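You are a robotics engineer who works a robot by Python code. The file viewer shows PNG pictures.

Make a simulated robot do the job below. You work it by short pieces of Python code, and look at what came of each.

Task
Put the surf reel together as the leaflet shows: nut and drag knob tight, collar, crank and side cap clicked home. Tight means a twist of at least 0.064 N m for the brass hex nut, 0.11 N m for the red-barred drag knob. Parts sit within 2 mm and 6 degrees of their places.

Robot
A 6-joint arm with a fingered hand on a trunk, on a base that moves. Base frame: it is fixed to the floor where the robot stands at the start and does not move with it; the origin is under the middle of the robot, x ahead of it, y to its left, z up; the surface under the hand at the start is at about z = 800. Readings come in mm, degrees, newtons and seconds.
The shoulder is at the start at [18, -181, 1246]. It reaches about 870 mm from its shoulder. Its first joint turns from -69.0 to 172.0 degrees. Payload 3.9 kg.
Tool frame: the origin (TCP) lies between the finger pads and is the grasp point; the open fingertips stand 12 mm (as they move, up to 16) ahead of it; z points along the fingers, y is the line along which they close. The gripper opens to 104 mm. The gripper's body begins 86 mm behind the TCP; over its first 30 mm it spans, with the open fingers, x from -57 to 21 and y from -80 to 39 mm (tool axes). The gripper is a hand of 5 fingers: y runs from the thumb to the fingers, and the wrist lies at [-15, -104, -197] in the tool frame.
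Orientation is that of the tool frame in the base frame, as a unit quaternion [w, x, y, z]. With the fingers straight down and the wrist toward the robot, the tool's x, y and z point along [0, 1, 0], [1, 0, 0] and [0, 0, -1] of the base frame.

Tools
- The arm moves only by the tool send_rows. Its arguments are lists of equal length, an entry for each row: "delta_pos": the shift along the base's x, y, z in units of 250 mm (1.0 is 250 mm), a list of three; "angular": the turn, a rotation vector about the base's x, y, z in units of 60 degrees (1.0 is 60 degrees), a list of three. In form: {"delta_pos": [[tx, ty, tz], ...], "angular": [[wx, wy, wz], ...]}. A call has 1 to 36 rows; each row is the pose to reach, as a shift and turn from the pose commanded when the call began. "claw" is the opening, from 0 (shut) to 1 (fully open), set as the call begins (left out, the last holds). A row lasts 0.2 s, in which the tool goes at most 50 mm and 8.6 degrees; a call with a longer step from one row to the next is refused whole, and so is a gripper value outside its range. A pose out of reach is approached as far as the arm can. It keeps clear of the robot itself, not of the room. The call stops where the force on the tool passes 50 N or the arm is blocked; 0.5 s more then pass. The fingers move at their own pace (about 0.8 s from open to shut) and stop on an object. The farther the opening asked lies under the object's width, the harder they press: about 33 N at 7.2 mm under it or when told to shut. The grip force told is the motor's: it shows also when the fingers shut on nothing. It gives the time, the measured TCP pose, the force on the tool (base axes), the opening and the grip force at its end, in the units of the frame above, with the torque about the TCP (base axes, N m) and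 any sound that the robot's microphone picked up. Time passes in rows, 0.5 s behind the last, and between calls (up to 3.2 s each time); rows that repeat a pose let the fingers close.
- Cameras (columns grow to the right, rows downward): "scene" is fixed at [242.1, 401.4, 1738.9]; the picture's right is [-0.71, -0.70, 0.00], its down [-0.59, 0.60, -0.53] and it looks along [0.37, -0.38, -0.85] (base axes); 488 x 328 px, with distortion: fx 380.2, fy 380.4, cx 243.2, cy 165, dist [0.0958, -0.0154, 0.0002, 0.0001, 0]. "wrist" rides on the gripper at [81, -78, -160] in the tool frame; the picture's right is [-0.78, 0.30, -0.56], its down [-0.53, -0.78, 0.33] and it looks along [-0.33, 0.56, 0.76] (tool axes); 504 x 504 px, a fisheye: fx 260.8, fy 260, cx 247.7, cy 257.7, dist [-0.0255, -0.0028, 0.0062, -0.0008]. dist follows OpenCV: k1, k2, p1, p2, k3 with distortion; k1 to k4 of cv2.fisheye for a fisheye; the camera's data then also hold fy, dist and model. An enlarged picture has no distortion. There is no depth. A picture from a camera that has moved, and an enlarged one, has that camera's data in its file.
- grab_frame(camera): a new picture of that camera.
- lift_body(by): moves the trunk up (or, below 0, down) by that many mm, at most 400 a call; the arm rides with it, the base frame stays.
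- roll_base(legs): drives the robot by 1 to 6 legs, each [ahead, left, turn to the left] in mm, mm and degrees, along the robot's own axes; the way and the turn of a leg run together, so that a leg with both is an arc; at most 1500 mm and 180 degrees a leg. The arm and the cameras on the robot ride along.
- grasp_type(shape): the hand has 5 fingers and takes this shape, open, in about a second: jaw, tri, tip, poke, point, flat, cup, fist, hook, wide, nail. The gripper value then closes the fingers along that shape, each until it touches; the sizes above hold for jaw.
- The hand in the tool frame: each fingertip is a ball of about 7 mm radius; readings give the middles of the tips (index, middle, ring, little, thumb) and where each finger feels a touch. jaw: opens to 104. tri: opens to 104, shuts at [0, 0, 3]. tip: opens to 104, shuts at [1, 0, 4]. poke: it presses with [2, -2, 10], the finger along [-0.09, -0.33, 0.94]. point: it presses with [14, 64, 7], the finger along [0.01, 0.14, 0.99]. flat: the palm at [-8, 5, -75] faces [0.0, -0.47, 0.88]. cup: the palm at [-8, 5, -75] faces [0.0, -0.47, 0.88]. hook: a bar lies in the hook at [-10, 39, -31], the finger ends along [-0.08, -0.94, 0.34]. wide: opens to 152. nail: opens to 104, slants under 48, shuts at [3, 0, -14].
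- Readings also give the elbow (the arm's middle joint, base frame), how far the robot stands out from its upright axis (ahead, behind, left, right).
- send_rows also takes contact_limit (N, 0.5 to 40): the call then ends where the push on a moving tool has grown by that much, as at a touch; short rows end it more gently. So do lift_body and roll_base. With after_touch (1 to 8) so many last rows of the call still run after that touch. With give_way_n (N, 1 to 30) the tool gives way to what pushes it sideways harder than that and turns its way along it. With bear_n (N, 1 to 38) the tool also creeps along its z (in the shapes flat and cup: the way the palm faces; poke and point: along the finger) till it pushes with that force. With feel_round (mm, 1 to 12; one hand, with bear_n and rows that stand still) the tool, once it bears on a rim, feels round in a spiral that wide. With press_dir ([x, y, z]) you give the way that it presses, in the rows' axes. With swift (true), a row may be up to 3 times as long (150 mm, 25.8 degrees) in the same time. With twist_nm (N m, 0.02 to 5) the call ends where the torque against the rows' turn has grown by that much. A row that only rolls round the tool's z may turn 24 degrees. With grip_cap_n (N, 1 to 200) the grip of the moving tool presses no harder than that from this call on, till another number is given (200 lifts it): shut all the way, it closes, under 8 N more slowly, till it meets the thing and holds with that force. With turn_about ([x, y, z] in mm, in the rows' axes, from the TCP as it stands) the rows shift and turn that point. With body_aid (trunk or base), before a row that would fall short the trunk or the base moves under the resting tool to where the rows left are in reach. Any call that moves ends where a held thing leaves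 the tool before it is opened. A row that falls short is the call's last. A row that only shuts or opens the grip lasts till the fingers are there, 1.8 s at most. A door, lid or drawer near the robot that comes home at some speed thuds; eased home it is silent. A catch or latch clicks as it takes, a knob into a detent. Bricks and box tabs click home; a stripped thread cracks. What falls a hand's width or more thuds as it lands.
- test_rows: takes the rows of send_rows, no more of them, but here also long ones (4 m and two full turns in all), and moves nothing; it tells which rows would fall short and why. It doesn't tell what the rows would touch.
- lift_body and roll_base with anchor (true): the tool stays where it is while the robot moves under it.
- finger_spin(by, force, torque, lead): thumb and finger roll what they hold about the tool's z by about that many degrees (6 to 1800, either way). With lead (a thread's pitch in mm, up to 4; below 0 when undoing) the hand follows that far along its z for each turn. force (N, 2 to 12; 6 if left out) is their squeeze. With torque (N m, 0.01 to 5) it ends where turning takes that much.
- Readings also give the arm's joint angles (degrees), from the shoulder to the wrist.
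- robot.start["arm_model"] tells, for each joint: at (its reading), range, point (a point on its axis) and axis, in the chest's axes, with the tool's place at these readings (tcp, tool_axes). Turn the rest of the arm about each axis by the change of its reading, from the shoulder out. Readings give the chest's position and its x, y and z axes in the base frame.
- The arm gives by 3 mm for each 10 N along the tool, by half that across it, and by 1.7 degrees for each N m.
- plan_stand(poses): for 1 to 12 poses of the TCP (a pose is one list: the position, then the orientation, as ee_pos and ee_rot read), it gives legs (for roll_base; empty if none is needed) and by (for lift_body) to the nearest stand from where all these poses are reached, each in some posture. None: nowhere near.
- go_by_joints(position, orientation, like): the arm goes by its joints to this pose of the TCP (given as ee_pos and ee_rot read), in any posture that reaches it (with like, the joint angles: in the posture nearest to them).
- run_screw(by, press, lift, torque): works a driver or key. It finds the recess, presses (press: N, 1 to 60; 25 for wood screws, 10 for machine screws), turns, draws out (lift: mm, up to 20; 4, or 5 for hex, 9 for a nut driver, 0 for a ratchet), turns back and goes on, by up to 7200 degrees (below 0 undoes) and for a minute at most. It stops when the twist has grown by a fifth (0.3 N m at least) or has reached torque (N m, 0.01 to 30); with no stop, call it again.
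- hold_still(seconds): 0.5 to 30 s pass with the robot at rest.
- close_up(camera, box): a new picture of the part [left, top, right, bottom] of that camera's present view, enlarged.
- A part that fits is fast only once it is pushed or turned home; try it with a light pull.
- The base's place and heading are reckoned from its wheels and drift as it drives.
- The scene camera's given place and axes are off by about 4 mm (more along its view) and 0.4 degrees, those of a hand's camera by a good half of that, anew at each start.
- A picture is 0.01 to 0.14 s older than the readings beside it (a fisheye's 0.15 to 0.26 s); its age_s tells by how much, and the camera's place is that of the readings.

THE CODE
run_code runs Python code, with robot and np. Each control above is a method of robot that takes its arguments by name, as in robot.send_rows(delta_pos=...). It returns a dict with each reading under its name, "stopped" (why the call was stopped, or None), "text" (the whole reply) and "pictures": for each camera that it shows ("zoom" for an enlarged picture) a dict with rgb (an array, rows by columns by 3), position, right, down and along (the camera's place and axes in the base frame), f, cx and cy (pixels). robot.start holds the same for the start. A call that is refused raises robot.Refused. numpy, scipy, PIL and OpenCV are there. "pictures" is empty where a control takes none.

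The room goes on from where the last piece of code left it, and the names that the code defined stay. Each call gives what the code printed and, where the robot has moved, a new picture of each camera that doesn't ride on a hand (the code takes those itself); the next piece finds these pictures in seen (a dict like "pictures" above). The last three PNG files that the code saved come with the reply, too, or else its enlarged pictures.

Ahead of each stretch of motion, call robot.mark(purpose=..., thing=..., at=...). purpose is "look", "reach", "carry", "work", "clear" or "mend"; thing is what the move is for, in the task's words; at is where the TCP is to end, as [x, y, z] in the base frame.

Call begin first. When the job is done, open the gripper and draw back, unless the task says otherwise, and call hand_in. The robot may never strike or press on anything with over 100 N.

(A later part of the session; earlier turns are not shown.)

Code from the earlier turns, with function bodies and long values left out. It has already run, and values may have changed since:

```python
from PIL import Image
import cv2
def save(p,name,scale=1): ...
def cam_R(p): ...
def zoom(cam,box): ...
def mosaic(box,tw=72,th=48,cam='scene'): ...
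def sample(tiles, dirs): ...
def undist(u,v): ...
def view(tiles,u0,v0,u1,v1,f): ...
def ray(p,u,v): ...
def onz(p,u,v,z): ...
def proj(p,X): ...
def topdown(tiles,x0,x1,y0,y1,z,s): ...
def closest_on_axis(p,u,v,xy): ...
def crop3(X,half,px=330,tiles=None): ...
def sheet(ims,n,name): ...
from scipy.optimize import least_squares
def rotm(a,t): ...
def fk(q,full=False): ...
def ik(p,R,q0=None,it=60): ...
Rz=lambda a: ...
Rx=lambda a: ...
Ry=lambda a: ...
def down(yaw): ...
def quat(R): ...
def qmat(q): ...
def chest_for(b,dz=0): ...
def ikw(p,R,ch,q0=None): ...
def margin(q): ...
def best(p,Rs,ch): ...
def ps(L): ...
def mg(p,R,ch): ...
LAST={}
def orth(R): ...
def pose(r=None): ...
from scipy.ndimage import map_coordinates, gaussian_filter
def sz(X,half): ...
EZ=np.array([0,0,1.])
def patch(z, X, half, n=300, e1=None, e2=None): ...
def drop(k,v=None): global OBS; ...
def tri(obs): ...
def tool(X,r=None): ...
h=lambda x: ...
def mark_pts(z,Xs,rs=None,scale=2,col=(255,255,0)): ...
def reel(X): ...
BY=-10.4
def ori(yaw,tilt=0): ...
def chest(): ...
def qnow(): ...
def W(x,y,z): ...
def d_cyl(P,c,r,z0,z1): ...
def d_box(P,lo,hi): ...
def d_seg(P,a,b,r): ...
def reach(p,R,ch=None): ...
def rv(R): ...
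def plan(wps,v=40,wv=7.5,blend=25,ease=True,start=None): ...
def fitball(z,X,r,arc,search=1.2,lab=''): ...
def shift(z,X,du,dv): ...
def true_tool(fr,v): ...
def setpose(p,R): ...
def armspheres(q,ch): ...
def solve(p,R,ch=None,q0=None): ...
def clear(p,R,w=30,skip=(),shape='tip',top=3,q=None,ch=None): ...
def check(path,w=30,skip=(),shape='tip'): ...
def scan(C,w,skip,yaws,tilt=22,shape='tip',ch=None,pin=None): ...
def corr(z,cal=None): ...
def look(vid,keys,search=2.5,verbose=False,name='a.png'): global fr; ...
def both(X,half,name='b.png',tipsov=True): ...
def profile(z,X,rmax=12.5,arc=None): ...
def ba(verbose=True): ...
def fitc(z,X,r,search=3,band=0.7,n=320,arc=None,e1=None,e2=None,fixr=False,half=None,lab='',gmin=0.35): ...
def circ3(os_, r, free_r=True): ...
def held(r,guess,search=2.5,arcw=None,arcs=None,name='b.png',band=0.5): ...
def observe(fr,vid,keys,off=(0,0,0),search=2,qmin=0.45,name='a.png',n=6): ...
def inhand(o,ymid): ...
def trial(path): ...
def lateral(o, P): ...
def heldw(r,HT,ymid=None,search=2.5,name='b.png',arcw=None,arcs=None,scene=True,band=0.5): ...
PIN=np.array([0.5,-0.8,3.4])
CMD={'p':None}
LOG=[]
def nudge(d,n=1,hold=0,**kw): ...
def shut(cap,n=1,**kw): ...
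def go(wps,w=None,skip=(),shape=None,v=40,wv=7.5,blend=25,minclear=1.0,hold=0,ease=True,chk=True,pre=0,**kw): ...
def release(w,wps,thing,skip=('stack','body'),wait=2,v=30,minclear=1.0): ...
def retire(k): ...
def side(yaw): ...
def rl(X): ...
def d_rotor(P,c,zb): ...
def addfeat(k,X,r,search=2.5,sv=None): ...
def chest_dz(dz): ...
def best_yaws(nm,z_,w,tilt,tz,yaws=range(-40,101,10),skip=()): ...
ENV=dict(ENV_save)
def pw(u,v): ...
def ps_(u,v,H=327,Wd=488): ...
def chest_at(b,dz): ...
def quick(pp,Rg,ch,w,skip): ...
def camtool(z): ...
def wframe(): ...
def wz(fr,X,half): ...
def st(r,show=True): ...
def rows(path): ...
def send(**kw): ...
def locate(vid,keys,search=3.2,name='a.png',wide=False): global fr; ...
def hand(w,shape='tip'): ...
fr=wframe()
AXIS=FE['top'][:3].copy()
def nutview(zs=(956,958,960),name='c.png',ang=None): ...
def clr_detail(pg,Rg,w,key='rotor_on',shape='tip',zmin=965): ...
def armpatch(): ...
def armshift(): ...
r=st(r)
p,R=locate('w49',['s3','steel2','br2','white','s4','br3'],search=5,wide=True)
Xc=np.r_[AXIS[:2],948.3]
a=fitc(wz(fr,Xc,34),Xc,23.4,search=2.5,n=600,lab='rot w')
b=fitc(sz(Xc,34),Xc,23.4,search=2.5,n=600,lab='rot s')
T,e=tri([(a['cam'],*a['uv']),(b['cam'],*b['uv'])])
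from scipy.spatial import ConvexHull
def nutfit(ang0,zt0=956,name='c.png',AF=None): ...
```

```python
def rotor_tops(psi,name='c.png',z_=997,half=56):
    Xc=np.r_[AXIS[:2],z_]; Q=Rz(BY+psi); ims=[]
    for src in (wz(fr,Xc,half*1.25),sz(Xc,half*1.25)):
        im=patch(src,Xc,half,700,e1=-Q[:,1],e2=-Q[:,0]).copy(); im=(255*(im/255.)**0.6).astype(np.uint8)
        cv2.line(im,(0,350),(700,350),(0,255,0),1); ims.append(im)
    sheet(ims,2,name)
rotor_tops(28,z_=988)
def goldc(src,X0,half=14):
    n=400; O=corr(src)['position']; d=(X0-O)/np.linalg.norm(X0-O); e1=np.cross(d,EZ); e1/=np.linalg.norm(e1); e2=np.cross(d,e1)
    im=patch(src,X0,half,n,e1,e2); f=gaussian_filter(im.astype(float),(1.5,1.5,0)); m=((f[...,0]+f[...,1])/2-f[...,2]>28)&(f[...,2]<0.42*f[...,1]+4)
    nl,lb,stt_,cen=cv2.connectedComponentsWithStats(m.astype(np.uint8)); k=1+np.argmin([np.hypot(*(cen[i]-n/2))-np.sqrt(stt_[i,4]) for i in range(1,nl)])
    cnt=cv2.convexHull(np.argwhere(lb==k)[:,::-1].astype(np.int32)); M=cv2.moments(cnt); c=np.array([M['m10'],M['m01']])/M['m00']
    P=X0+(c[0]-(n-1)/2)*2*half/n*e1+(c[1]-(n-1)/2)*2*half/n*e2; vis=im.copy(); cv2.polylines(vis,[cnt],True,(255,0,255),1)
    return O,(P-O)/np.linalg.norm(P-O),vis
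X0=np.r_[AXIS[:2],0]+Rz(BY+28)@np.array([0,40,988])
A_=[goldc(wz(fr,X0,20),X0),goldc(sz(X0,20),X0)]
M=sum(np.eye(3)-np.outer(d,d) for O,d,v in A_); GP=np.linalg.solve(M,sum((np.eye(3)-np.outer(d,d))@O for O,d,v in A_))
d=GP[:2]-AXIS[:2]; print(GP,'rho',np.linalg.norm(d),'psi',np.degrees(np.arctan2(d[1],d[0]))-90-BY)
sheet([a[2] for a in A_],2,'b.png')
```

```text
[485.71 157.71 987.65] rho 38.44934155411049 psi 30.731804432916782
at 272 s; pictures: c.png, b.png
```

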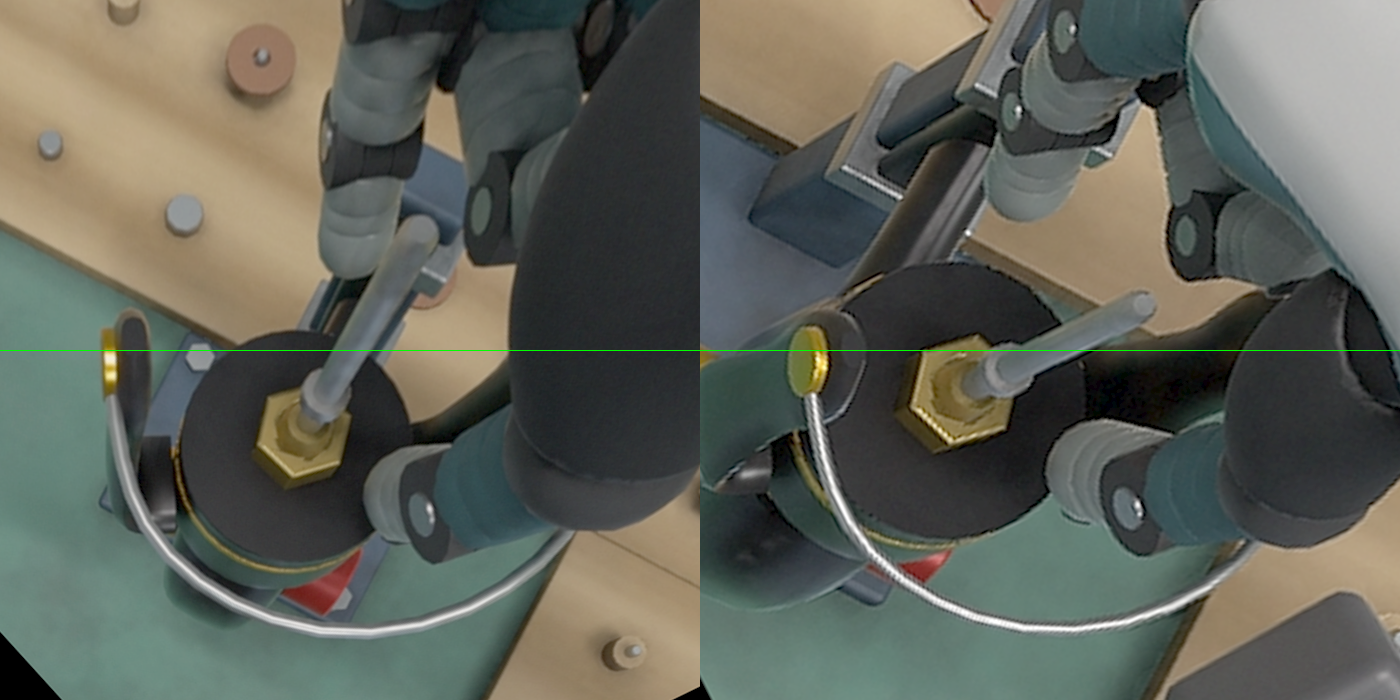

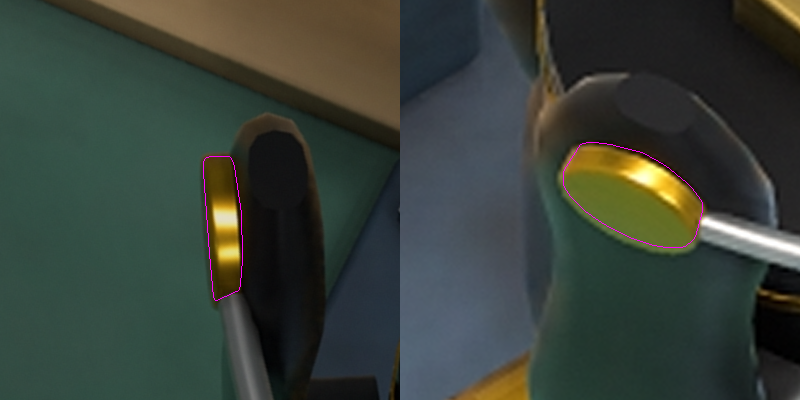

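```python
def rotor_psi(g=0,name='b.png'):
    X0=np.r_[AXIS[:2],0]+Rz(BY+g)@np.array([0,38.45,987.65]); O,d,v=goldc(sz(X0,20),X0); G=O+d*(987.65-O[2])/d[2]; e=G[:2]-AXIS[:2]
    psi=np.degrees(np.arctan2(e[1],e[0]))-90-BY; print('rotor psi',round(psi,1),'rho',round(np.linalg.norm(e),2))
    if name: Image.fromarray(v).save(name)
    return psi
ROT0=ENV['rotor_on']
def set_rotor(psi):
    c=np.r_[AXIS[:2],0]; Q=Rz(-psi); ENV['rotor_on']=lambda P:ROT0((P-c)@Q.T+c)
set_rotor(30.5)
p,R=pose(); R=qmat(robot.start['ee_rot']) if False else ori(29.8,3.5)@Rx(2.2)
print('R now z',pose()[1][:,2],'vs',R[:,2])
print('now',clr_detail(p,pose()[1],34))
for yaw in (50,55,60,65):
    Rg=ori(yaw,3.5)@Rx(1.5); pg=np.r_[AXIS[:2],0]-Rg@PIN; pg[2]=962.3
    q,e=solve(pg,Rg); print(yaw,round(margin(q).min()),e<1,clr_detail(pg,Rg,26),clear(pg,Rg,26,('rotor_on',),'tip',3))
    check(plan([(pg+[0,0,8],Rg)],v=6,wv=6),26,())
```

```text
R now z [-0.07  0.05 -1.  ] vs [-0.06  0.03 -1.  ]
now [(2.1, 'thumb'), (5.9, 'curl1'), (7.1, 'curl2'), (12.2, 'fing0')]
50 15 True [(1.8, 'thumb'), (3.1, 'curl2'), (10.3, 'fing0'), (11.0, 'curl1')] [(1.4, 'shaft', 'curl1'), (5.4, 'stack', 'thumb'), (32.8, 'body', 'thumb')]
rows 6 clear [(1.4, 'shaft', 'curl1', 5), (3.2, 'rotor_on', 'thumb', 4), (13.3, 'stack', 'thumb', 0), (40.7, 'body', 'thumb', 0)] jmargin 14.0 ikerr 0.1 dq 4
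55 16 True [(1.5, 'thumb'), (5.1, 'curl2'), (10.3, 'fing0'), (11.4, 'curl1')] [(1.4, 'shaft', 'curl1'), (5.4, 'stack', 'thumb'), (32.8, 'body', 'thumb')]
rows 7 clear [(1.4, 'shaft', 'curl1', 6), (2.8, 'rotor_on', 'thumb', 4), (13.3, 'stack', 'thumb', 0), (40.7, 'body', 'thumb', 0)] jmargin 14.1 ikerr 0.1 dq 4
60 17 True [(1.4, 'thumb'), (7.3, 'curl2'), (10.3, 'fing0'), (12.0, 'curl1')] [(1.5, 'shaft', 'curl1'), (5.4, 'stack', 'thumb'), (32.8, 'body', 'thumb')]
rows 7 clear [(1.5, 'shaft', 'curl1', 6), (2.6, 'rotor_on', 'thumb', 3), (13.3, 'stack', 'thumb', 0), (40.7, 'body', 'thumb', 0)] jmargin 14.2 ikerr 0.2 dq 5
65 18 True [(0.9, 'thumb'), (9.5, 'curl2'), (9.7, 'fing0'), (11.0, 'prox0')] [(1.5, 'shaft', 'curl1'), (5.4, 'stack', 'thumb'), (32.8, 'body', 'thumb')]
rows 8 clear [(1.5, 'shaft', 'curl1', 7), (2.0, 'rotor_on', 'thumb', 5), (13.3, 'stack', 'thumb', 0), (40.7, 'body', 'thumb', 0)] jmargin 14.2 ikerr 0.2 dq 5
at 272 s; pictures: none, as the robot has not moved
```

```python
Rg=ori(63,4.5)@Rx(1.5); pg=np.r_[AXIS[:2],0]-Rg@PIN; pg[2]=962.3
robot.mark(purpose='mend',thing='rotor',at=pg.round().tolist())
setpose(np.array([512.0,113.2,970.3]),qmat(LAST['ee_rot']))
R_=qmat([-0.042,0.502,0.864,0.006]); setpose(pose()[0],orth(R_))
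r=go([(pg+[0,0,7],Rg)],w=26,v=6,wv=6,hold=2,contact_limit=3,minclear=0.5)
p,R=locate('w50',['s3','steel2','br2','white','s4','br3'])
print('pinch off',p+R@PIN-AXIS,(p+R@PIN)[2], LAST['fingertips']); psi=rotor_psi(30,None)
both(np.r_[AXIS[:2],975],50)
```

```text
rows 10 clear [(2.1, 'shaft', 'curl1', 7), (2.2, 'rotor_on', 'thumb', 4), (12.4, 'stack', 'thumb', 7), (39.8, 'body', 'thumb', 7)] jmargin 14.4 ikerr 0.2 dq 5
t 274.5 p [498.6 120.4 968.9] z [-0.081, 0.013, -0.997] yaw 62.8 F [-0.3, -0.9, -0.9] T [0.03, 0.01, 0.04] w 24.1 gf 0.1  
   > mean force: [-0.06, 0.34, 0.01]
   > joints allow a turn about the tool's z of: [50.0, -60.0]
   > stops so far: 1
   err [-1.55 -1.7  -0.4 ] [ 0.04 -0.04 -0.27]
s3(-0.5,-0.4 r2.91 q1.0) steel2(3.3,-0.6 r12.63 q0.2 REJ) br2(-1.6,-0.2 r11.96 q0.8) white(-1.8,0.0 r7.99 q1.0) s4(-1.9,-0.1 r2.42 q1.0) br3(-3.2,2.6 r11.65 q0.0 REJ)
read [498.6 120.4 968.9] cam [497.75 121.91 968.48] cmd [490.05 129.7  960.9 ] TRUE [498.76 122.26 968.58] +- [0.27 0.36 0.24] rot mrad [-1.12 -0.51  2.38] maxres 0.24
pinch off [ -1.39   0.16 -54.21] 965.2480882229946 [[0.9, 19.9, 3.8], [-9.5, -4.5, -46.7], [-25.2, -7.0, -54.8], [-36.7, -8.2, -62.0], [-0.1, -20.7, 3.0]]
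rotor psi 31.0 rho 38.47
at 275 s; pictures: scene, a.png, b.png
```

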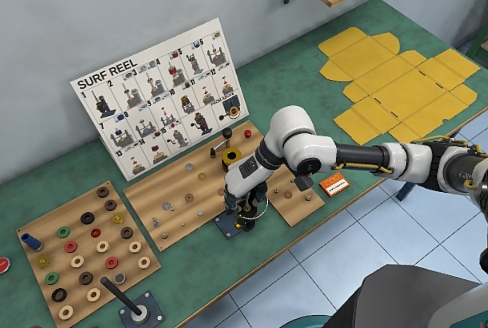

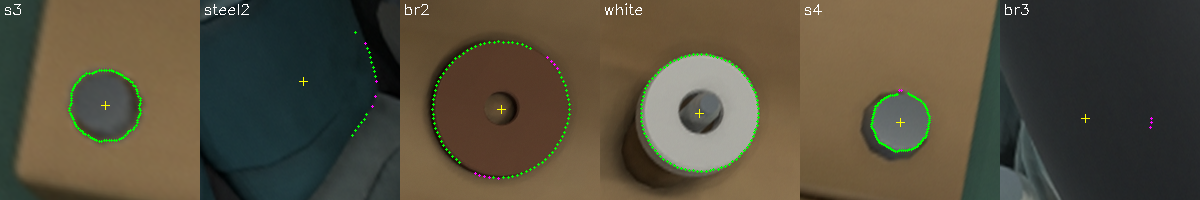

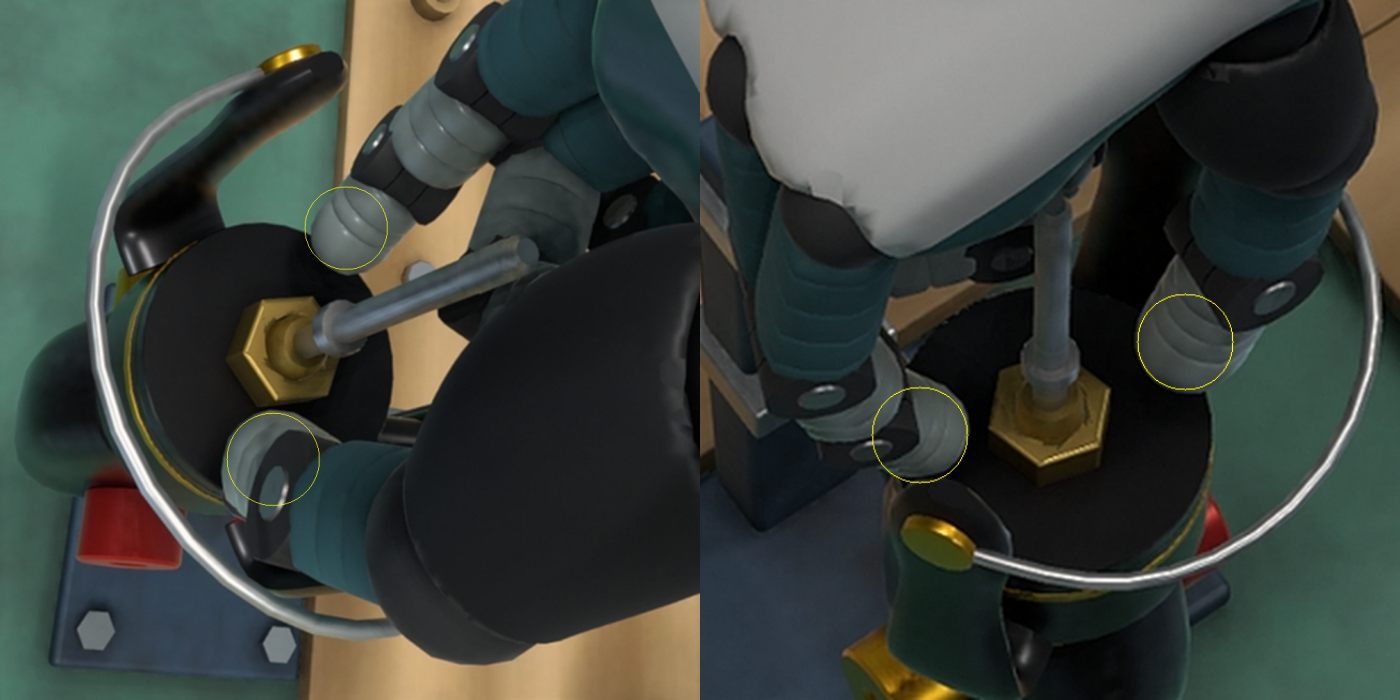

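```python
CMD['p']=pose()[0].copy()
r=nudge([1.2,0,-8],n=3,contact_limit=2,claw=23/104)
print(LAST['fingertips'])
def twist(deg,n,hold=0,dz=0,**kw):
    p,R=pose(); about=np.r_[AXIS[:2]-p[:2],0]
    ang=[[0,0,deg*(i+1)/n/60] for i in range(n)]+[[0,0,deg/60]]*hold
    dp=[[0,0,dz*(i+1)/n/250] for i in range(n)]+[[0,0,dz/250]]*hold
    return send(delta_pos=dp,angular=ang,turn_about=about.tolist(),**kw)
if r['stopped']:
    p,R=locate('w51',['s3','br2','white','s4'])
    print('pinch off',p+R@PIN-AXIS)
    r=twist(-27,6,hold=1,bear_n=3,press_dir=[0,0,-1],twist_nm=0.2)
    psi=rotor_psi(5)
```

```text
t 275.9 p [499.1 122.7 962. ] z [-0.083, 0.014, -0.996] yaw 62.8 F [-0.6, 0.3, 1.3] T [0.05, -0.01, 0.05] w 22.3 gf 0.1 STOP: stopped in row 3: the force on the tool changed by as much as was asked; the commanded pose now lies on the row's line, as far along as the tool got
   > touch: [[2.6, 19.5, 11.8], -, -, -, -]
   > joints allow a turn about the tool's z of: [50.0, -60.0]
   > stops so far: 1
   > stopped in row 3: the force on the tool changed by as much as was asked; the commanded pose now lies on the row's line, as far along as the tool got
[[-0.3, 17.8, 4.0], [-9.5, -4.5, -46.7], [-25.2, -7.0, -54.8], [-36.7, -8.2, -62.0], [0.2, -18.4, 3.7]]
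s3(-1.2,0.1 r2.92 q1.0) br2(-1.6,-0.5 r11.97 q0.8) white(-1.5,-0.1 r8.01 q1.0) s4(-1.6,-0.3 r2.43 q1.0)
read [499.1 122.7 962. ] cam [498.77 122.24 962.61] cmd [499.1 122.7 962. ] TRUE [500.24 122.68 962.19] +- [0.27 0.34 0.24] rot mrad [-1.23 -1.04  0.07] maxres 0.25
pinch off [  0.08   0.59 -60.6 ]
t 277.7 p [499.9 120.8 961.7] z [-0.059, 0.052, -0.997] yaw 36.0 F [-0.6, -0.4, 3.1] T [0.05, -0.07, -0.03] w 20.4 gf 0.1  
   > touch: [[2.5, 20.3, 12.4], -, -, -, -]
   > joints allow a turn about the tool's z of: [30.0, -100.0]
   > stops so far: 1
rotor psi 8.8 rho 31.77
at 278 s; pictures: scene, a.png, b.png
```

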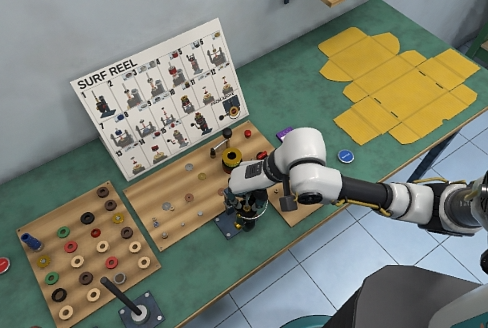

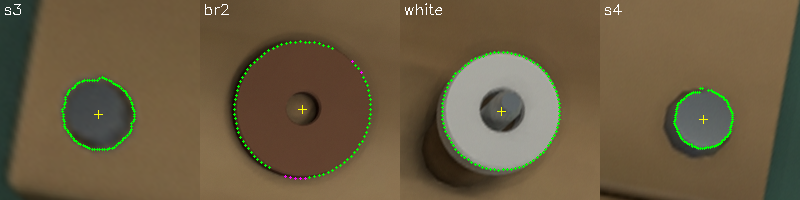

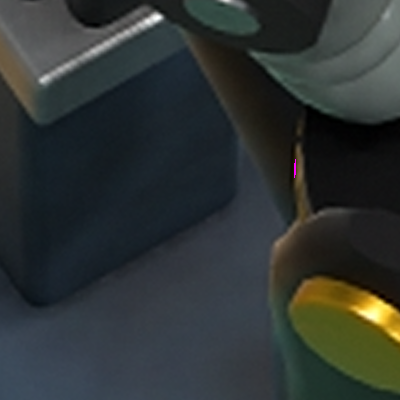

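```python
psi=rotor_psi(26,None)
p,R=locate('w52',['s3','br2','white','s4','steel2'])
print('pinch off',p+R@PIN-AXIS); set_rotor(psi); print(clr_detail(p,R,21))
xn=nutfit(4)
both(np.r_[AXIS[:2],975],50)
```

```text
rotor psi 27.8 rho 38.44
s3(0.4,0.6 r2.92 q1.0) br2(0.1,-0.0 r12.38 q0.9) white(0.3,-0.2 r8.03 q0.9) s4(0.1,-0.4 r2.45 q0.9) steel2(0.7,0.4 r12.03 q0.7)
read [499.9 120.8 961.7] cam [500.29 122.02 962.74] cmd [499.9 120.8 961.7] TRUE [500.4  121.61 962.01] +- [0.24 0.33 0.22] rot mrad [0.39 0.12 0.62] maxres 0.13
pinch off [  0.18   0.07 -60.78]
[(-1.3, 'curl2'), (3.9, 'thumb'), (9.1, 'curl3'), (9.6, 'curl1')]
nut off [0.05 0.07] top 957.03 bottom 949.72 angle 4.4 AF 16.28 n 217 rms 0.028
at 278 s; pictures: a.png, c.png, b.png
```

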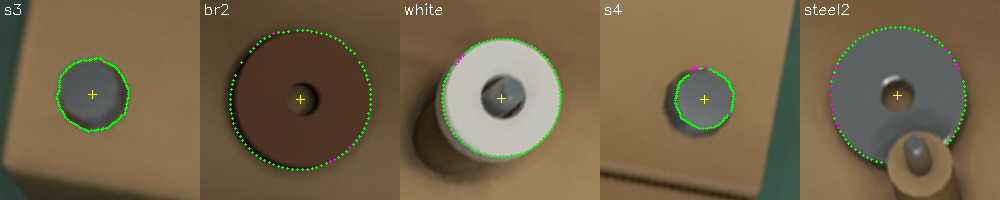

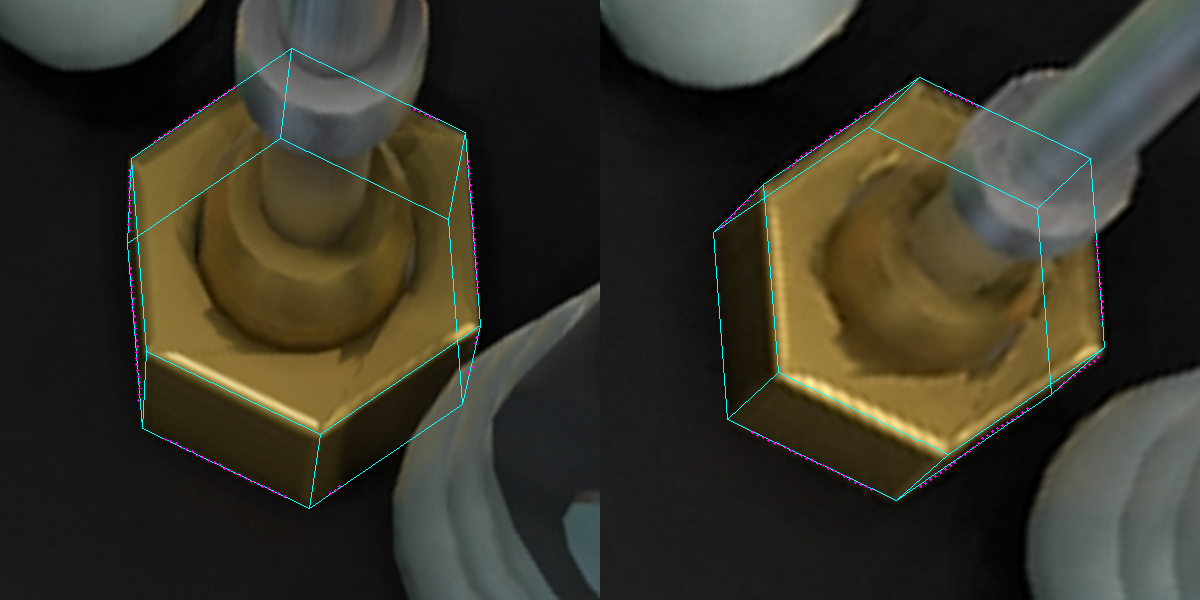

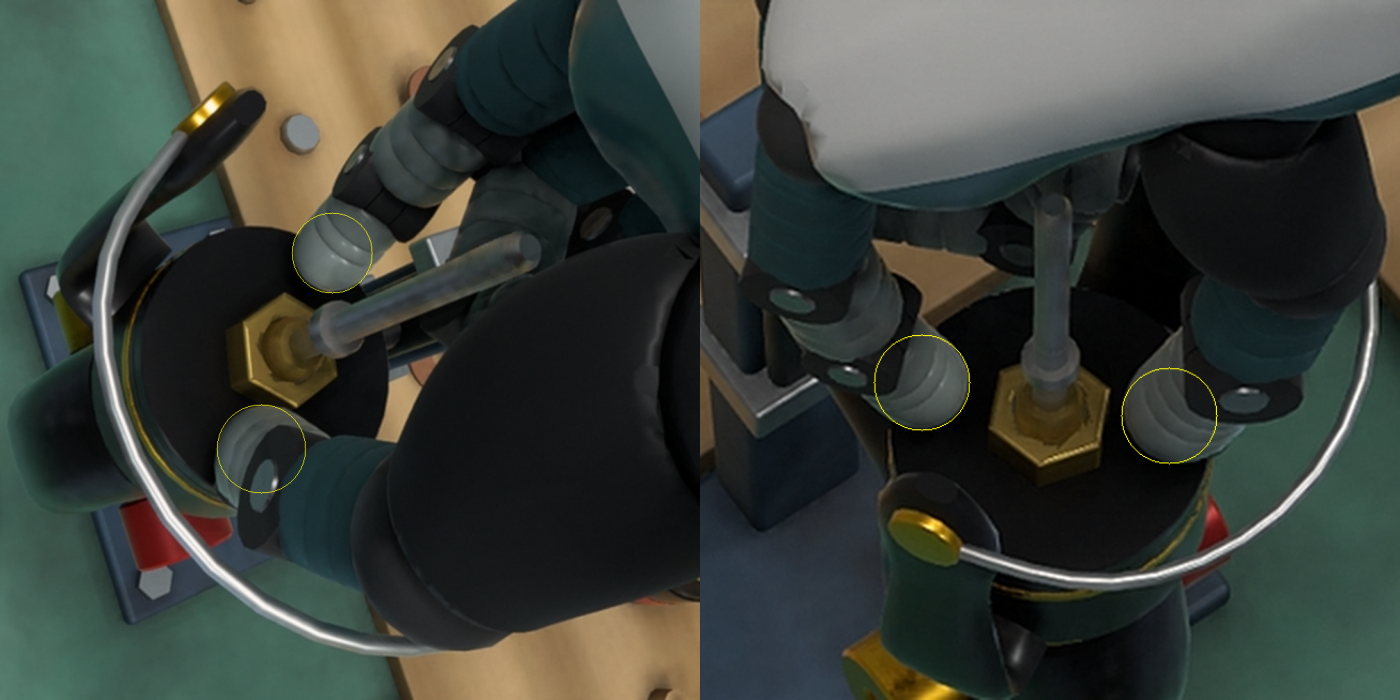

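```python
robot.mark(purpose='work',thing='brass hex nut',at=pose()[0].round().tolist())
r=shut(12,n=3)
print(r['text'])
p,R=locate('w53',['s3','br2','white','s4','steel2'])
print('pinch off',p+R@PIN-AXIS,(p+R@PIN)[2])
both(np.r_[AXIS[:2],957],24)
```

```text
t 279.4 p [500.7 119.8 965.9] z [-0.057, 0.051, -0.997] yaw 35.9 F [0.9, 1.0, 8.1] T [0.02, 0.04, -0.03] w 7.5 gf 11.8  
   > mean force: [0.54, 0.04, 5.33]
   > touch: [[-2.5, 5.8, 9.0], -, -, -, [-1.4, -9.1, 8.9]]
   > joints allow a turn about the tool's z of: [30.0, -100.0]
   > stops so far: 1
tips [1.8, 5.6, 3.0] [0.7, -8.8, 1.4]
time: 279.4
ee_pos: [500.7, 119.8, 965.9]
ee_rot: [-0.037, 0.455, 0.89, 0.01]
force: [0.9, 1.0, 8.1]
mean force: [0.54, 0.04, 5.33]
torque: [0.02, 0.04, -0.03]
gripper_width: 7.5
grasp_force: 11.8
shape: tip
fingertips: [[1.8, 5.6, 3.0], [-8.3, -3.5, -54.5], [-24.6, -7.0, -63.1], [-36.2, -6.8, -67.5], [0.7, -8.8, 1.4]]
touch: [[-2.5, 5.8, 9.0], -, -, -, [-1.4, -9.1, 8.9]]
joint angles: [-10.4, 25.5, 0.0, 130.8, 24.8, -80.2, 12.1]
elbow: [191.0, -114.6, 1049.1]
joints allow a turn about the tool's z of: [30.0, -100.0]
trunk travel left (down, up): [-452.0, 6.0]
robot x, y, heading: [48.6, 177.9, 28.7]
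stands out: [419.0, 299.0, 284.0, 396.0]
chest position: [20.9, 158.4, 1348.6]
chest axes: [[0.8767, 0.4811, 0.0005], [-0.4811, 0.8767, 0.0025], [0.0007, -0.0025, 1.0]]
stops so far: 1
s3(0.1,0.8 r2.92 q1.0) br2(-0.8,-0.1 r12.04 q0.9) white(-0.9,0.2 r8.01 q1.0) s4(-1.0,0.2 r2.43 q0.9) steel2(0.1,0.4 r12.01 q0.7)
read [500.7 119.8 965.9] cam [500.57 122.2  965.51] cmd [499.9 120.8 961.7] TRUE [501.32 122.1  964.83] +- [0.25 0.38 0.22] rot mrad [-1.62 -0.37  1.  ] maxres 0.2
pinch off [  1.12   0.55 -57.96] 961.4928222979003
at 279 s; pictures: scene, a.png, b.png
```

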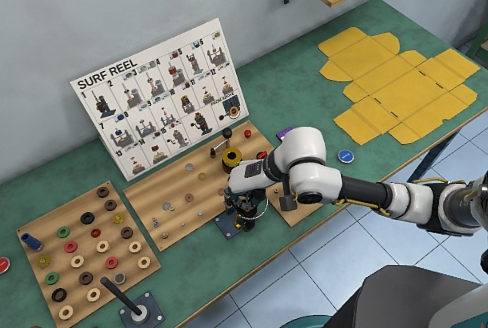

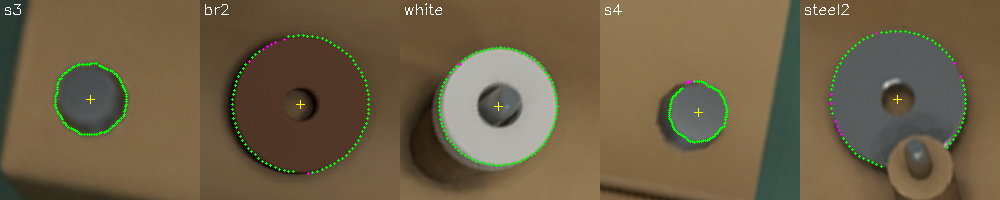

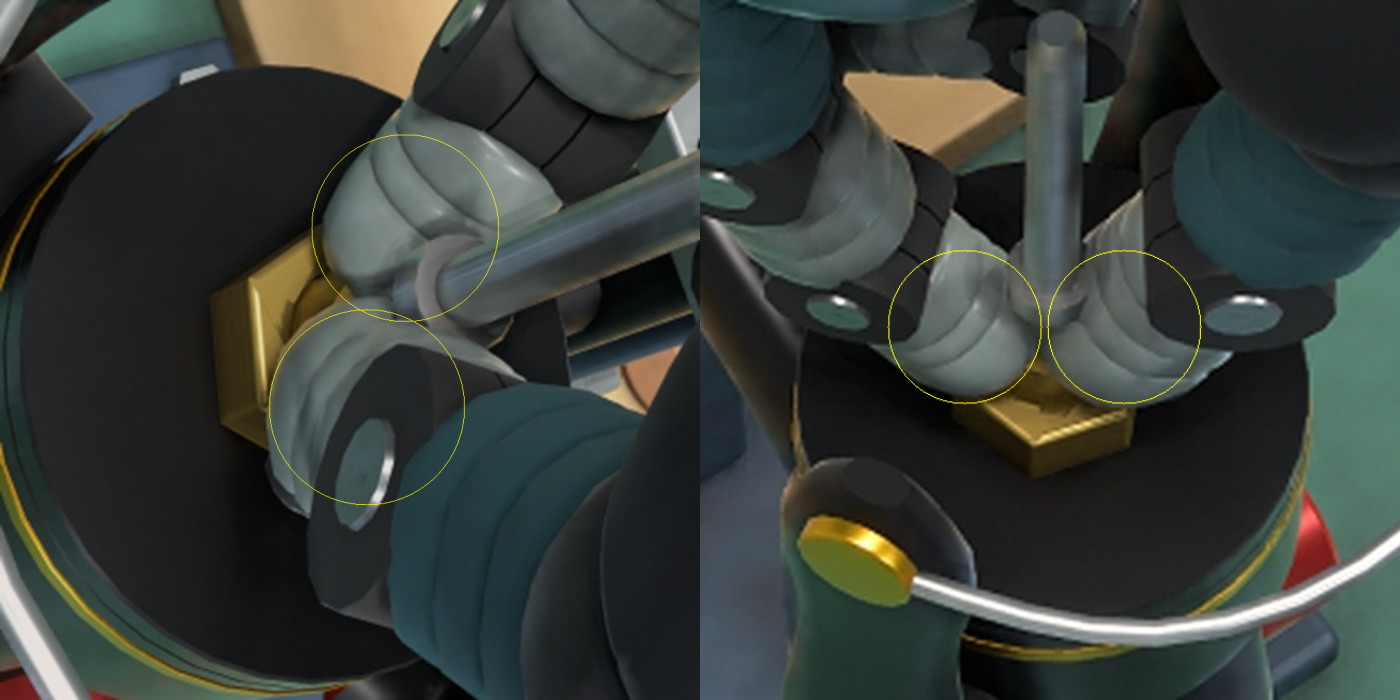

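```python
robot.mark(purpose='mend',thing='brass hex nut',at=[500,121,960])
Z=lambda n:dict(delta_pos=[[0,0,0]]*n,angular=[[0,0,0]]*n)
r=send(**Z(2),claw=22/104,grip_cap_n=20)
r=send(**Z(5),bear_n=10,press_dir=[0,0,-1])
print(LAST['fingertips'])
r=shut(9,n=4,bear_n=10,press_dir=[0,0,-1])
p,R=locate('w54',['s3','br2','white','s4','steel2'])
print('pinch off',p+R@PIN-AXIS,(p+R@PIN)[2])
both(np.r_[AXIS[:2],957],24)
```

```text
t 281.1 p [500.9 120.  965.7] z [-0.059, 0.052, -0.997] yaw 35.9 F [0.4, 0.2, 0.3] T [0.0, -0.01, 0.01] w 19.9 gf 0.0  
   > mean force: [-0.23, 0.25, 0.71]
   > joints allow a turn about the tool's z of: [30.0, -90.0]
   > stops so far: 1
t 282.6 p [501.9 122.2 962.2] z [-0.057, 0.051, -0.997] yaw 35.9 F [0.2, -0.8, 9.0] T [0.06, 0.01, 0.0] w 23.7 gf 0.0  
   > mean force: [0.65, -0.51, 7.62]
   > touch: [[2.9, 19.1, 12.2], -, -, -, [-1.0, -20.9, 12.3]]
   > joints allow a turn about the tool's z of: [30.0, -100.0]
   > stops so far: 1
[[0.3, 17.4, 2.7], [-9.3, -3.7, -47.4], [-25.6, -6.7, -54.3], [-35.4, -8.1, -62.0], [0.5, -18.4, 3.2]]
t 283.9 p [503.9 123.7 962.8] z [-0.052, 0.056, -0.997] yaw 35.9 F [2.4, 1.3, 9.6] T [0.1, -0.11, -0.02] w 9.4 gf 8.9  
   > mean force: [1.87, 0.3, 10.43]
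   > touch: [[2.9, 8.8, 10.3], -, -, -, [0.3, -11.5, 5.1]]
   > joints allow a turn about the tool's z of: [30.0, -100.0]
   > stops so far: 1
tips [0.1, 9.5, 4.8] [-0.6, -17.8, 3.3]
s3(-0.1,-2.2 r2.90 q1.0) br2(-0.5,-2.0 r12.06 q0.8) white(-0.7,-1.8 r8.02 q1.0) s4(-0.8,-2.0 r2.44 q0.9) steel2(-0.3,-2.2 r11.99 q0.7)
read [503.9 123.7 962.8] cam [503.25 122.59 962.38] cmd [503.9 123.7 962.8] TRUE [503.51 124.44 962.42] +- [0.24 0.34 0.21] rot mrad [ 0.22 -0.24  1.52] maxres 0.15
pinch off [  3.33   2.9  -60.38] 959.0739819148827
at 284 s; pictures: scene, a.png, b.png
```

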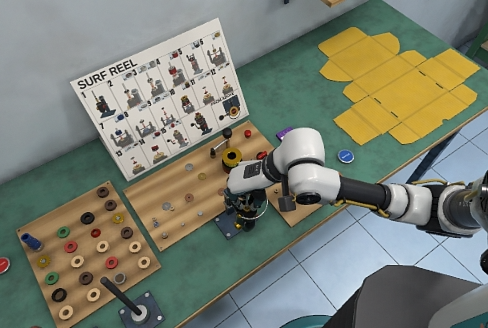

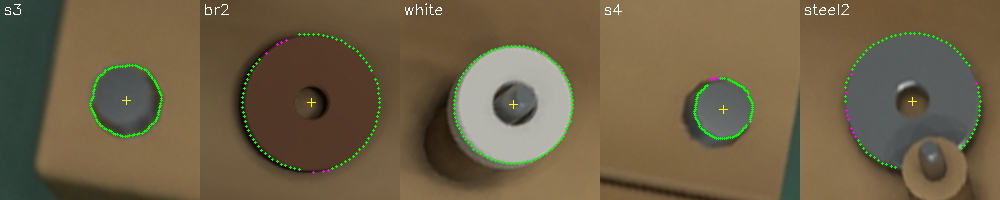

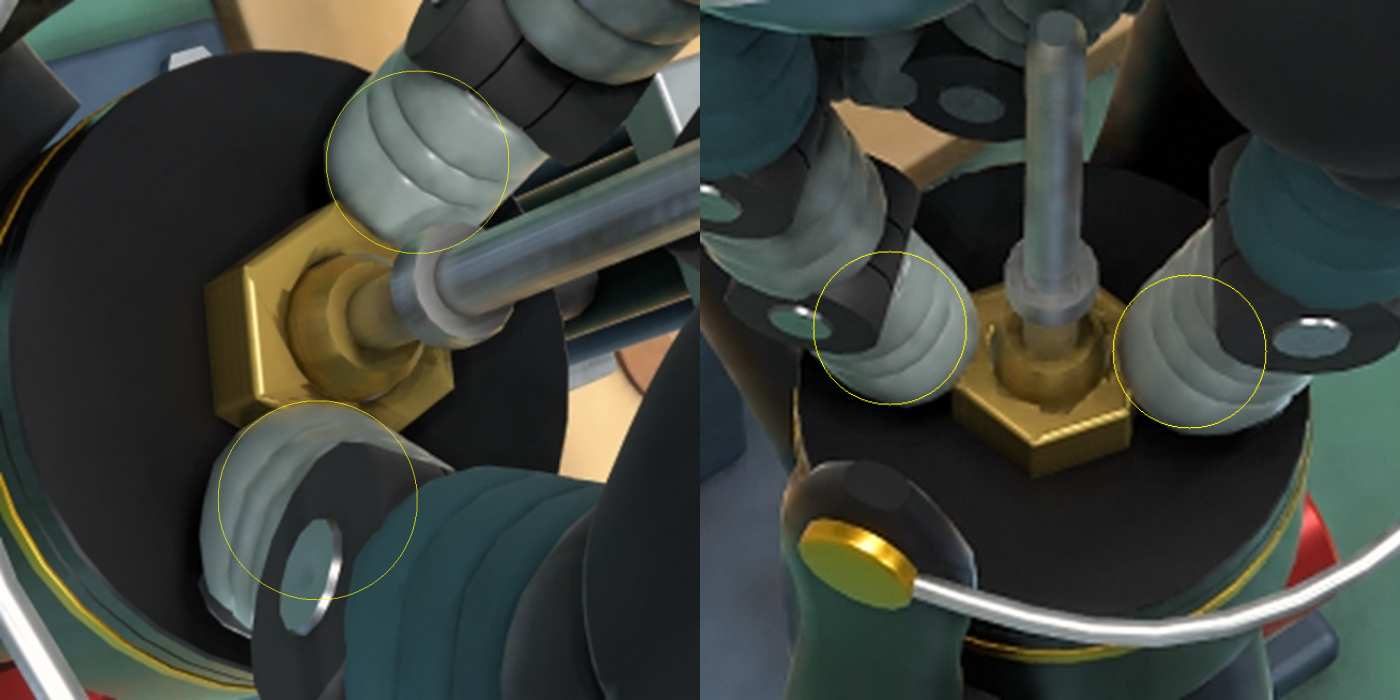

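```python
robot.mark(purpose='work',thing='brass hex nut',at=pose()[0].round().tolist())
r=twist(-20,10,hold=1,bear_n=10,press_dir=[0,0,-1],twist_nm=0.11); print(r['text'])
p,R=locate('w55',['s3','br2','white','s4','steel2'])
print('pinch off',p+R@PIN-AXIS,(p+R@PIN)[2]); psi=rotor_psi(22,None)
both(np.r_[AXIS[:2],957],24)
```

```text
t 287.8 p [502.9 122.3 961.5] z [-0.041, 0.078, -0.996] yaw 16.4 F [2.4, 2.5, 9.3] T [0.04, 0.0, 0.06] w 7.4 gf 9.1  
   > touch: [[1.0, 6.3, 6.8], -, -, -, [-0.1, -11.7, 5.4]]
   > joints allow a turn about the tool's z of: [10.0, -120.0]
   > stops so far: 1
time: 287.8
ee_pos: [502.9, 122.3, 961.5]
ee_rot: [-0.04, 0.599, 0.8, 0.019]
force: [2.4, 2.5, 9.3]
torque: [0.04, 0.0, 0.06]
gripper_width: 7.4
grasp_force: 9.1
shape: tip
fingertips: [[0.9, 8.6, 5.9], [-8.8, -2.0, -58.2], [-25.0, -4.2, -66.6], [-36.5, -6.0, -69.4], [-0.7, -17.6, 2.4]]
touch: [[1.0, 6.3, 6.8], -, -, -, [-0.1, -11.7, 5.4]]
joint angles: [-8.8, 12.4, 0.0, 130.0, 5.4, -84.9, 21.2]
elbow: [157.4, -51.0, 1024.8]
joints allow a turn about the tool's z of: [10.0, -120.0]
trunk travel left (down, up): [-452.0, 6.0]
robot x, y, heading: [48.6, 177.9, 28.7]
stands out: [417.0, 299.0, 284.0, 342.0]
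chest position: [19.8, 161.1, 1347.7]
chest axes: [[0.8767, 0.4811, 0.0001], [-0.4811, 0.8767, 0.0015], [0.0006, -0.0014, 1.0]]
stops so far: 1
s3(1.1,0.2 r2.91 q1.0) br2(0.8,-0.6 r12.06 q0.9) white(0.8,-0.3 r8.02 q1.0) s4(0.6,-0.4 r2.43 q0.9) steel2(1.3,0.1 r12.01 q0.6)
read [502.9 122.3 961.5] cam [504.28 122.31 962.72] cmd [502.9 122.3 961.5] TRUE [503.67 122.5  962.08] +- [0.25 0.34 0.21] rot mrad [-0.84 -0.16  0.07] maxres 0.15
pinch off [  3.56   1.35 -60.71] 958.7497802415118
rotor psi 28.3 rho 38.38
at 288 s; pictures: scene, a.png, b.png
```

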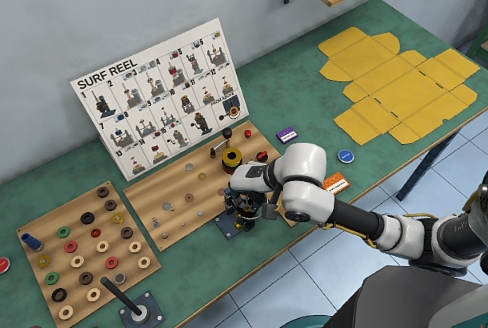

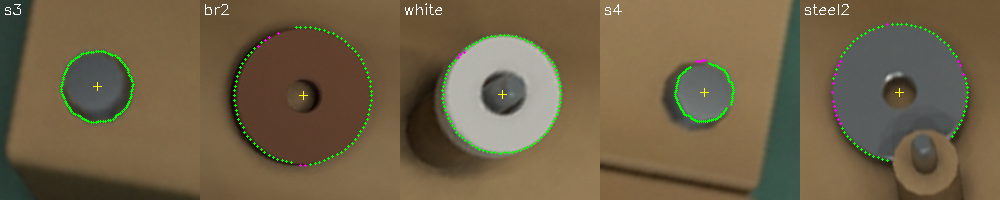

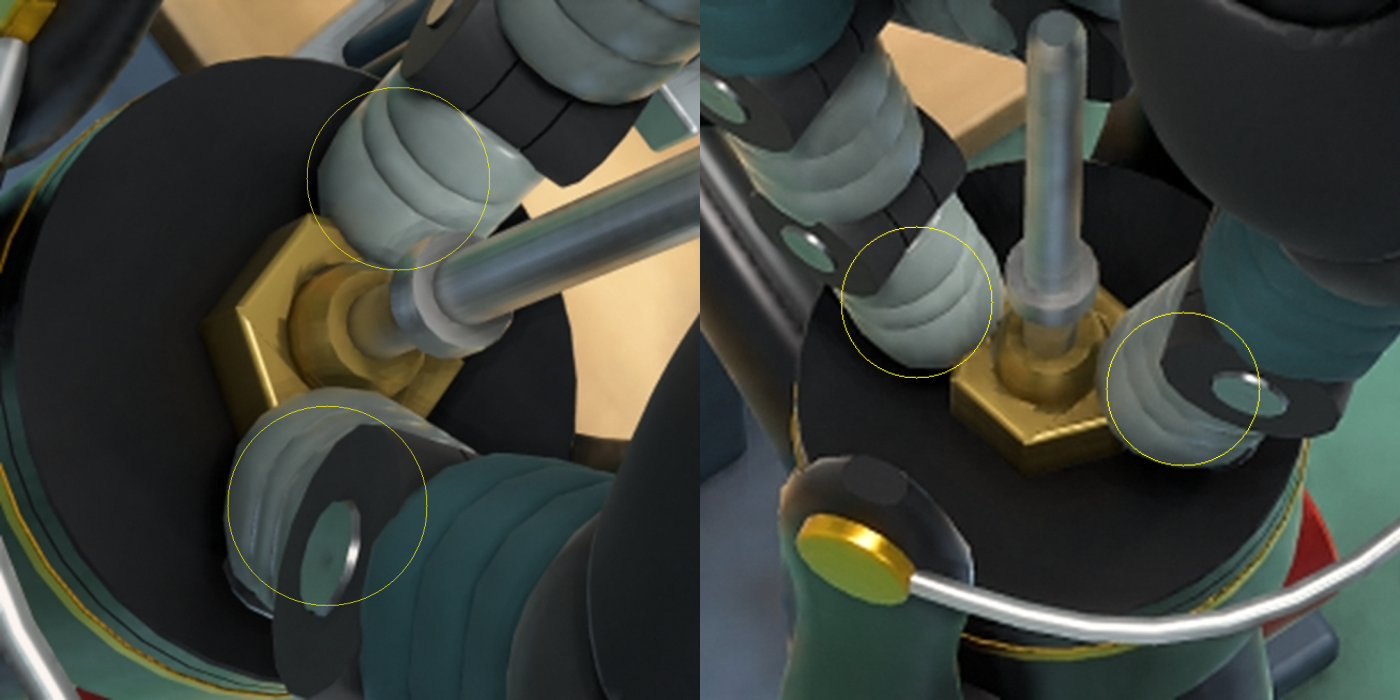

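```python
g=robot.grab_frame(camera='scene'); print({k:v for k,v in g.items() if k!='pictures'})
t=robot.test_rows(delta_pos=[[0,0,0]],angular=[[0,0,-12/60]]); print(t)
print(robot.start.keys())
print([ (l['time'],l['torque']) for l in LOG[-40:]] if isinstance(LOG,list) and LOG and isinstance(LOG[0],dict) else type(LOG))
xn=nutfit(0,AF=16.3)
```

```text
{'stopped': None, 'text': 'taken', 'taken': ''}
{'stopped': None, 'text': 'every row is in reach\nfingertips at the last pose, as now bent (base frame): [[510.0, 121.0, 952.0], [503.0, 106.0, 1015.0], [502.0, 89.0, 1021.0], [501.0, 77.0, 1024.0], [486.0, 117.0, 954.0]]', 'every row is in reach': '', 'fingertips at the last pose, as now bent (base frame)': [[510.0, 121.0, 952.0], [503.0, 106.0, 1015.0], [502.0, 89.0, 1021.0], [501.0, 77.0, 1024.0], [486.0, 117.0, 954.0]], 'pictures': {}}
dict_keys(['stopped', 'text', 'time', 'ee_pos', 'ee_rot', 'force', 'torque', 'gripper_width', 'grasp_force', 'shape', 'fingertips', 'joint angles', 'elbow', 'trunk travel left (down, up)', 'robot x, y, heading', 'stands out', 'chest position', 'chest axes', 'pictures', 'arm_model'])
<class 'list'>
nut off [-0.21  0.41] top 957.56 bottom 951.59 angle 2.8 AF 16.28 n 49 rms 0.053
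at 288 s; pictures: scene, c.png
```

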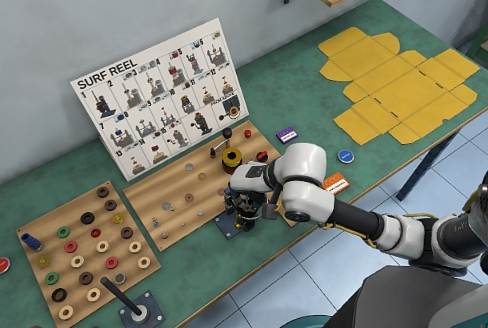

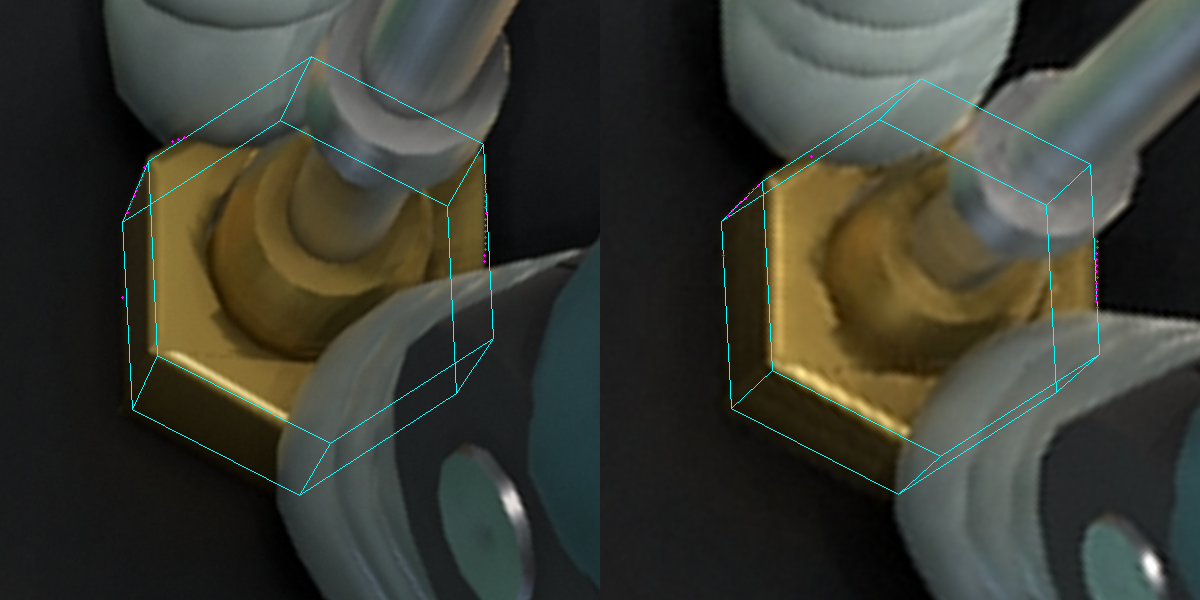

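```python
def avgT(n=6):
    T=[];F=[]
    for i in range(n):
        r=robot.hold_still(seconds=0.5); T.append(r['torque']); F.append(r['mean force'])
    T=np.array(T);F=np.array(F); p_=pose()[0]; st(r,False); setpose(p_,pose()[1])
    arm=np.r_[p_[:2]-AXIS[:2],0]/1000; Tz=T[:,2]+np.cross(arm,F)[:,2]
    print('Tz',T[:,2],'about axis',Tz.mean().round(3),'+-',(Tz.std(ddof=1)/np.sqrt(n)).round(3),'F',F.mean(0).round(1),'tips',r['fingertips'][0],r['fingertips'][4],r.get('touch')); return Tz.mean()
avgT(6)
```

```text
Tz [0.1  0.12 0.08 0.14 0.1  0.12] about axis 0.122 +- 0.009 F [2.2 2.9 9.8] tips [0.9, 8.6, 5.9] [-0.7, -17.6, 2.4] [[0.6, 6.2, 7.1], None, None, None, [0.3, -12.1, 6.2]]
at 291 s; pictures: scene
```

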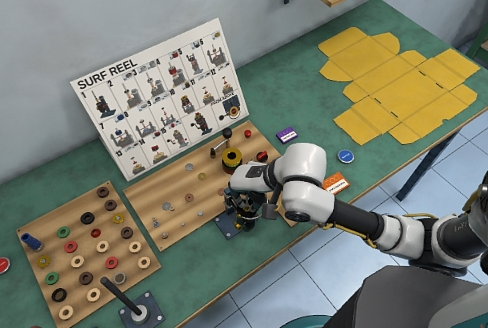

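```python
p,R=pose(); PSI=28.3; set_rotor(PSI)
Rp=ori(18,0); TH=np.array([0,-9.5,2.5])
def pusher(psi,c,z_=991):
    Q=Rz(BY+psi); B_=np.r_[AXIS[:2],0]+Q@np.array([c,-34.5,0]); P_=B_-Rp@TH; P_[2]=z_; return P_
for c in (14,16,18,20,22,24,26):
    C_,r_,l_=hand(3,'tip'); P_=C_@Rp.T+pusher(PSI,c); d=ENV['rotor_on'](P_)-r_; print(c,d.min().round(1),l_[d.argmin()],P_[d.argmin()].round())
up=np.r_[AXIS[:2]+[1,0],1036]
for psi in (28,14,0):
    q,e=solve(pusher(psi,19),Rp); print(psi,pusher(psi,19),margin(q).min(),e,clear(pusher(psi,19),Rp,3,('rotor_on',)))
check(plan([(p+[-2.5,-1,3],None,2),(p+[-2.5,-1,52],Rp)],v=20),26,())
```

```text
14 -3.5 thumb [519.  93. 995.]
16 -1.8 thumb [ 517.   92. 1001.]
18 -0.4 thumb [ 519.   93. 1001.]
20 1.0 thumb [ 521.   94. 1001.]
22 2.6 thumb [ 522.   94. 1001.]
24 4.2 thumb [ 524.   95. 1001.]
26 6.0 thumb [ 526.   96. 1001.]
28 [536.65  97.45 991.  ] 15.19523469487902 0.03884727226398472 [(19.6, 'shaft', 'thumb'), (38.8, 'stack', 'thumb'), (50.9, 'post', 'fing0')]
14 [529.23  91.35 991.  ] 13.52374095850638 0.06629652475846133 [(23.4, 'shaft', 'thumb'), (38.7, 'stack', 'thumb'), (52.8, 'post', 'fing0')]
0 [520.56  87.23 991.  ] 11.807913337699631 0.14463695635782617 [(26.7, 'shaft', 'thumb'), (38.7, 'stack', 'thumb'), (56.3, 'post', 'fing0')]
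rows 5 clear [(0.4, 'rotor_on', 'curl2', 0), (1.1, 'shaft', 'curl1', 1), (8.3, 'stack', 'thumb', 0), (35.8, 'body', 'thumb', 0)] jmargin 8.9 ikerr 0.2 dq 4
at 291 s; pictures: none, as the robot has not moved
```

```python
TH=np.array([0,-19.8,3.0])
for c in (16,18,20,22,24,26):
    C_,r_,l_=hand(25,'tip'); P_=C_@Rp.T+pusher(PSI,c); d=ENV['rotor_on'](P_)-r_; print(c,d.min().round(1),l_[d.argmin()])
p,R=pose(); P0=pusher(PSI,25); dX=np.array([np.cos(np.radians(-72)),np.sin(np.radians(-72)),0])
a1=p+[-2.5,-1,2]; a2=np.r_[a1[:2],1018]
wps=[(a1,None,1),(a2,None,8),(a2+14*dX,Rp,8),(np.r_[P0[:2],1016],Rp,10),(P0,Rp)]
check(plan(wps,v=20),25,())
```

```text
16 -0.7 thumb
18 1.0 thumb
20 2.8 thumb
22 4.5 thumb
24 6.3 thumb
26 8.2 thumb
rows 9 clear [(0.7, 'rotor_on', 'curl2', 0), (1.9, 'shaft', 'curl1', 0), (8.9, 'stack', 'thumb', 0), (36.4, 'body', 'thumb', 0)] jmargin 7.8 ikerr 0.2 dq 4
at 291 s; pictures: none, as the robot has not moved
```

```python
robot.mark(purpose='mend',thing='rotor',at=P0.round().tolist())
r=go(wps,w=26,v=20,pre=2,hold=2,minclear=0,grip_cap_n=20)
p,R=locate('w56',['s3','br2','white','s4','steel2','br3'])
print(p-P0); psi=rotor_psi(28,None); xn=nutfit(0,AF=16.3)
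both(np.r_[AXIS[:2]+[10,-15],985],55)
```

```text
rows 13 clear [(-2.2, 'rotor_on', 'curl2', 0), (1.7, 'shaft', 'curl1', 0), (5.0, 'stack', 'thumb', 0), (32.5, 'body', 'thumb', 0)] jmargin 7.8 ikerr 0.2 dq 4
Traceback (most recent call last):
  File "code172", line 2, in <module>
    r=go(wps,w=26,v=20,pre=2,hold=2,minclear=0,grip_cap_n=20)
  File "code65", line 6, in go
    assert c>=minclear,'clearance'
           ^^^^^^^^^^^
AssertionError: clearance
at 291 s; pictures: none, as the robot has not moved
```

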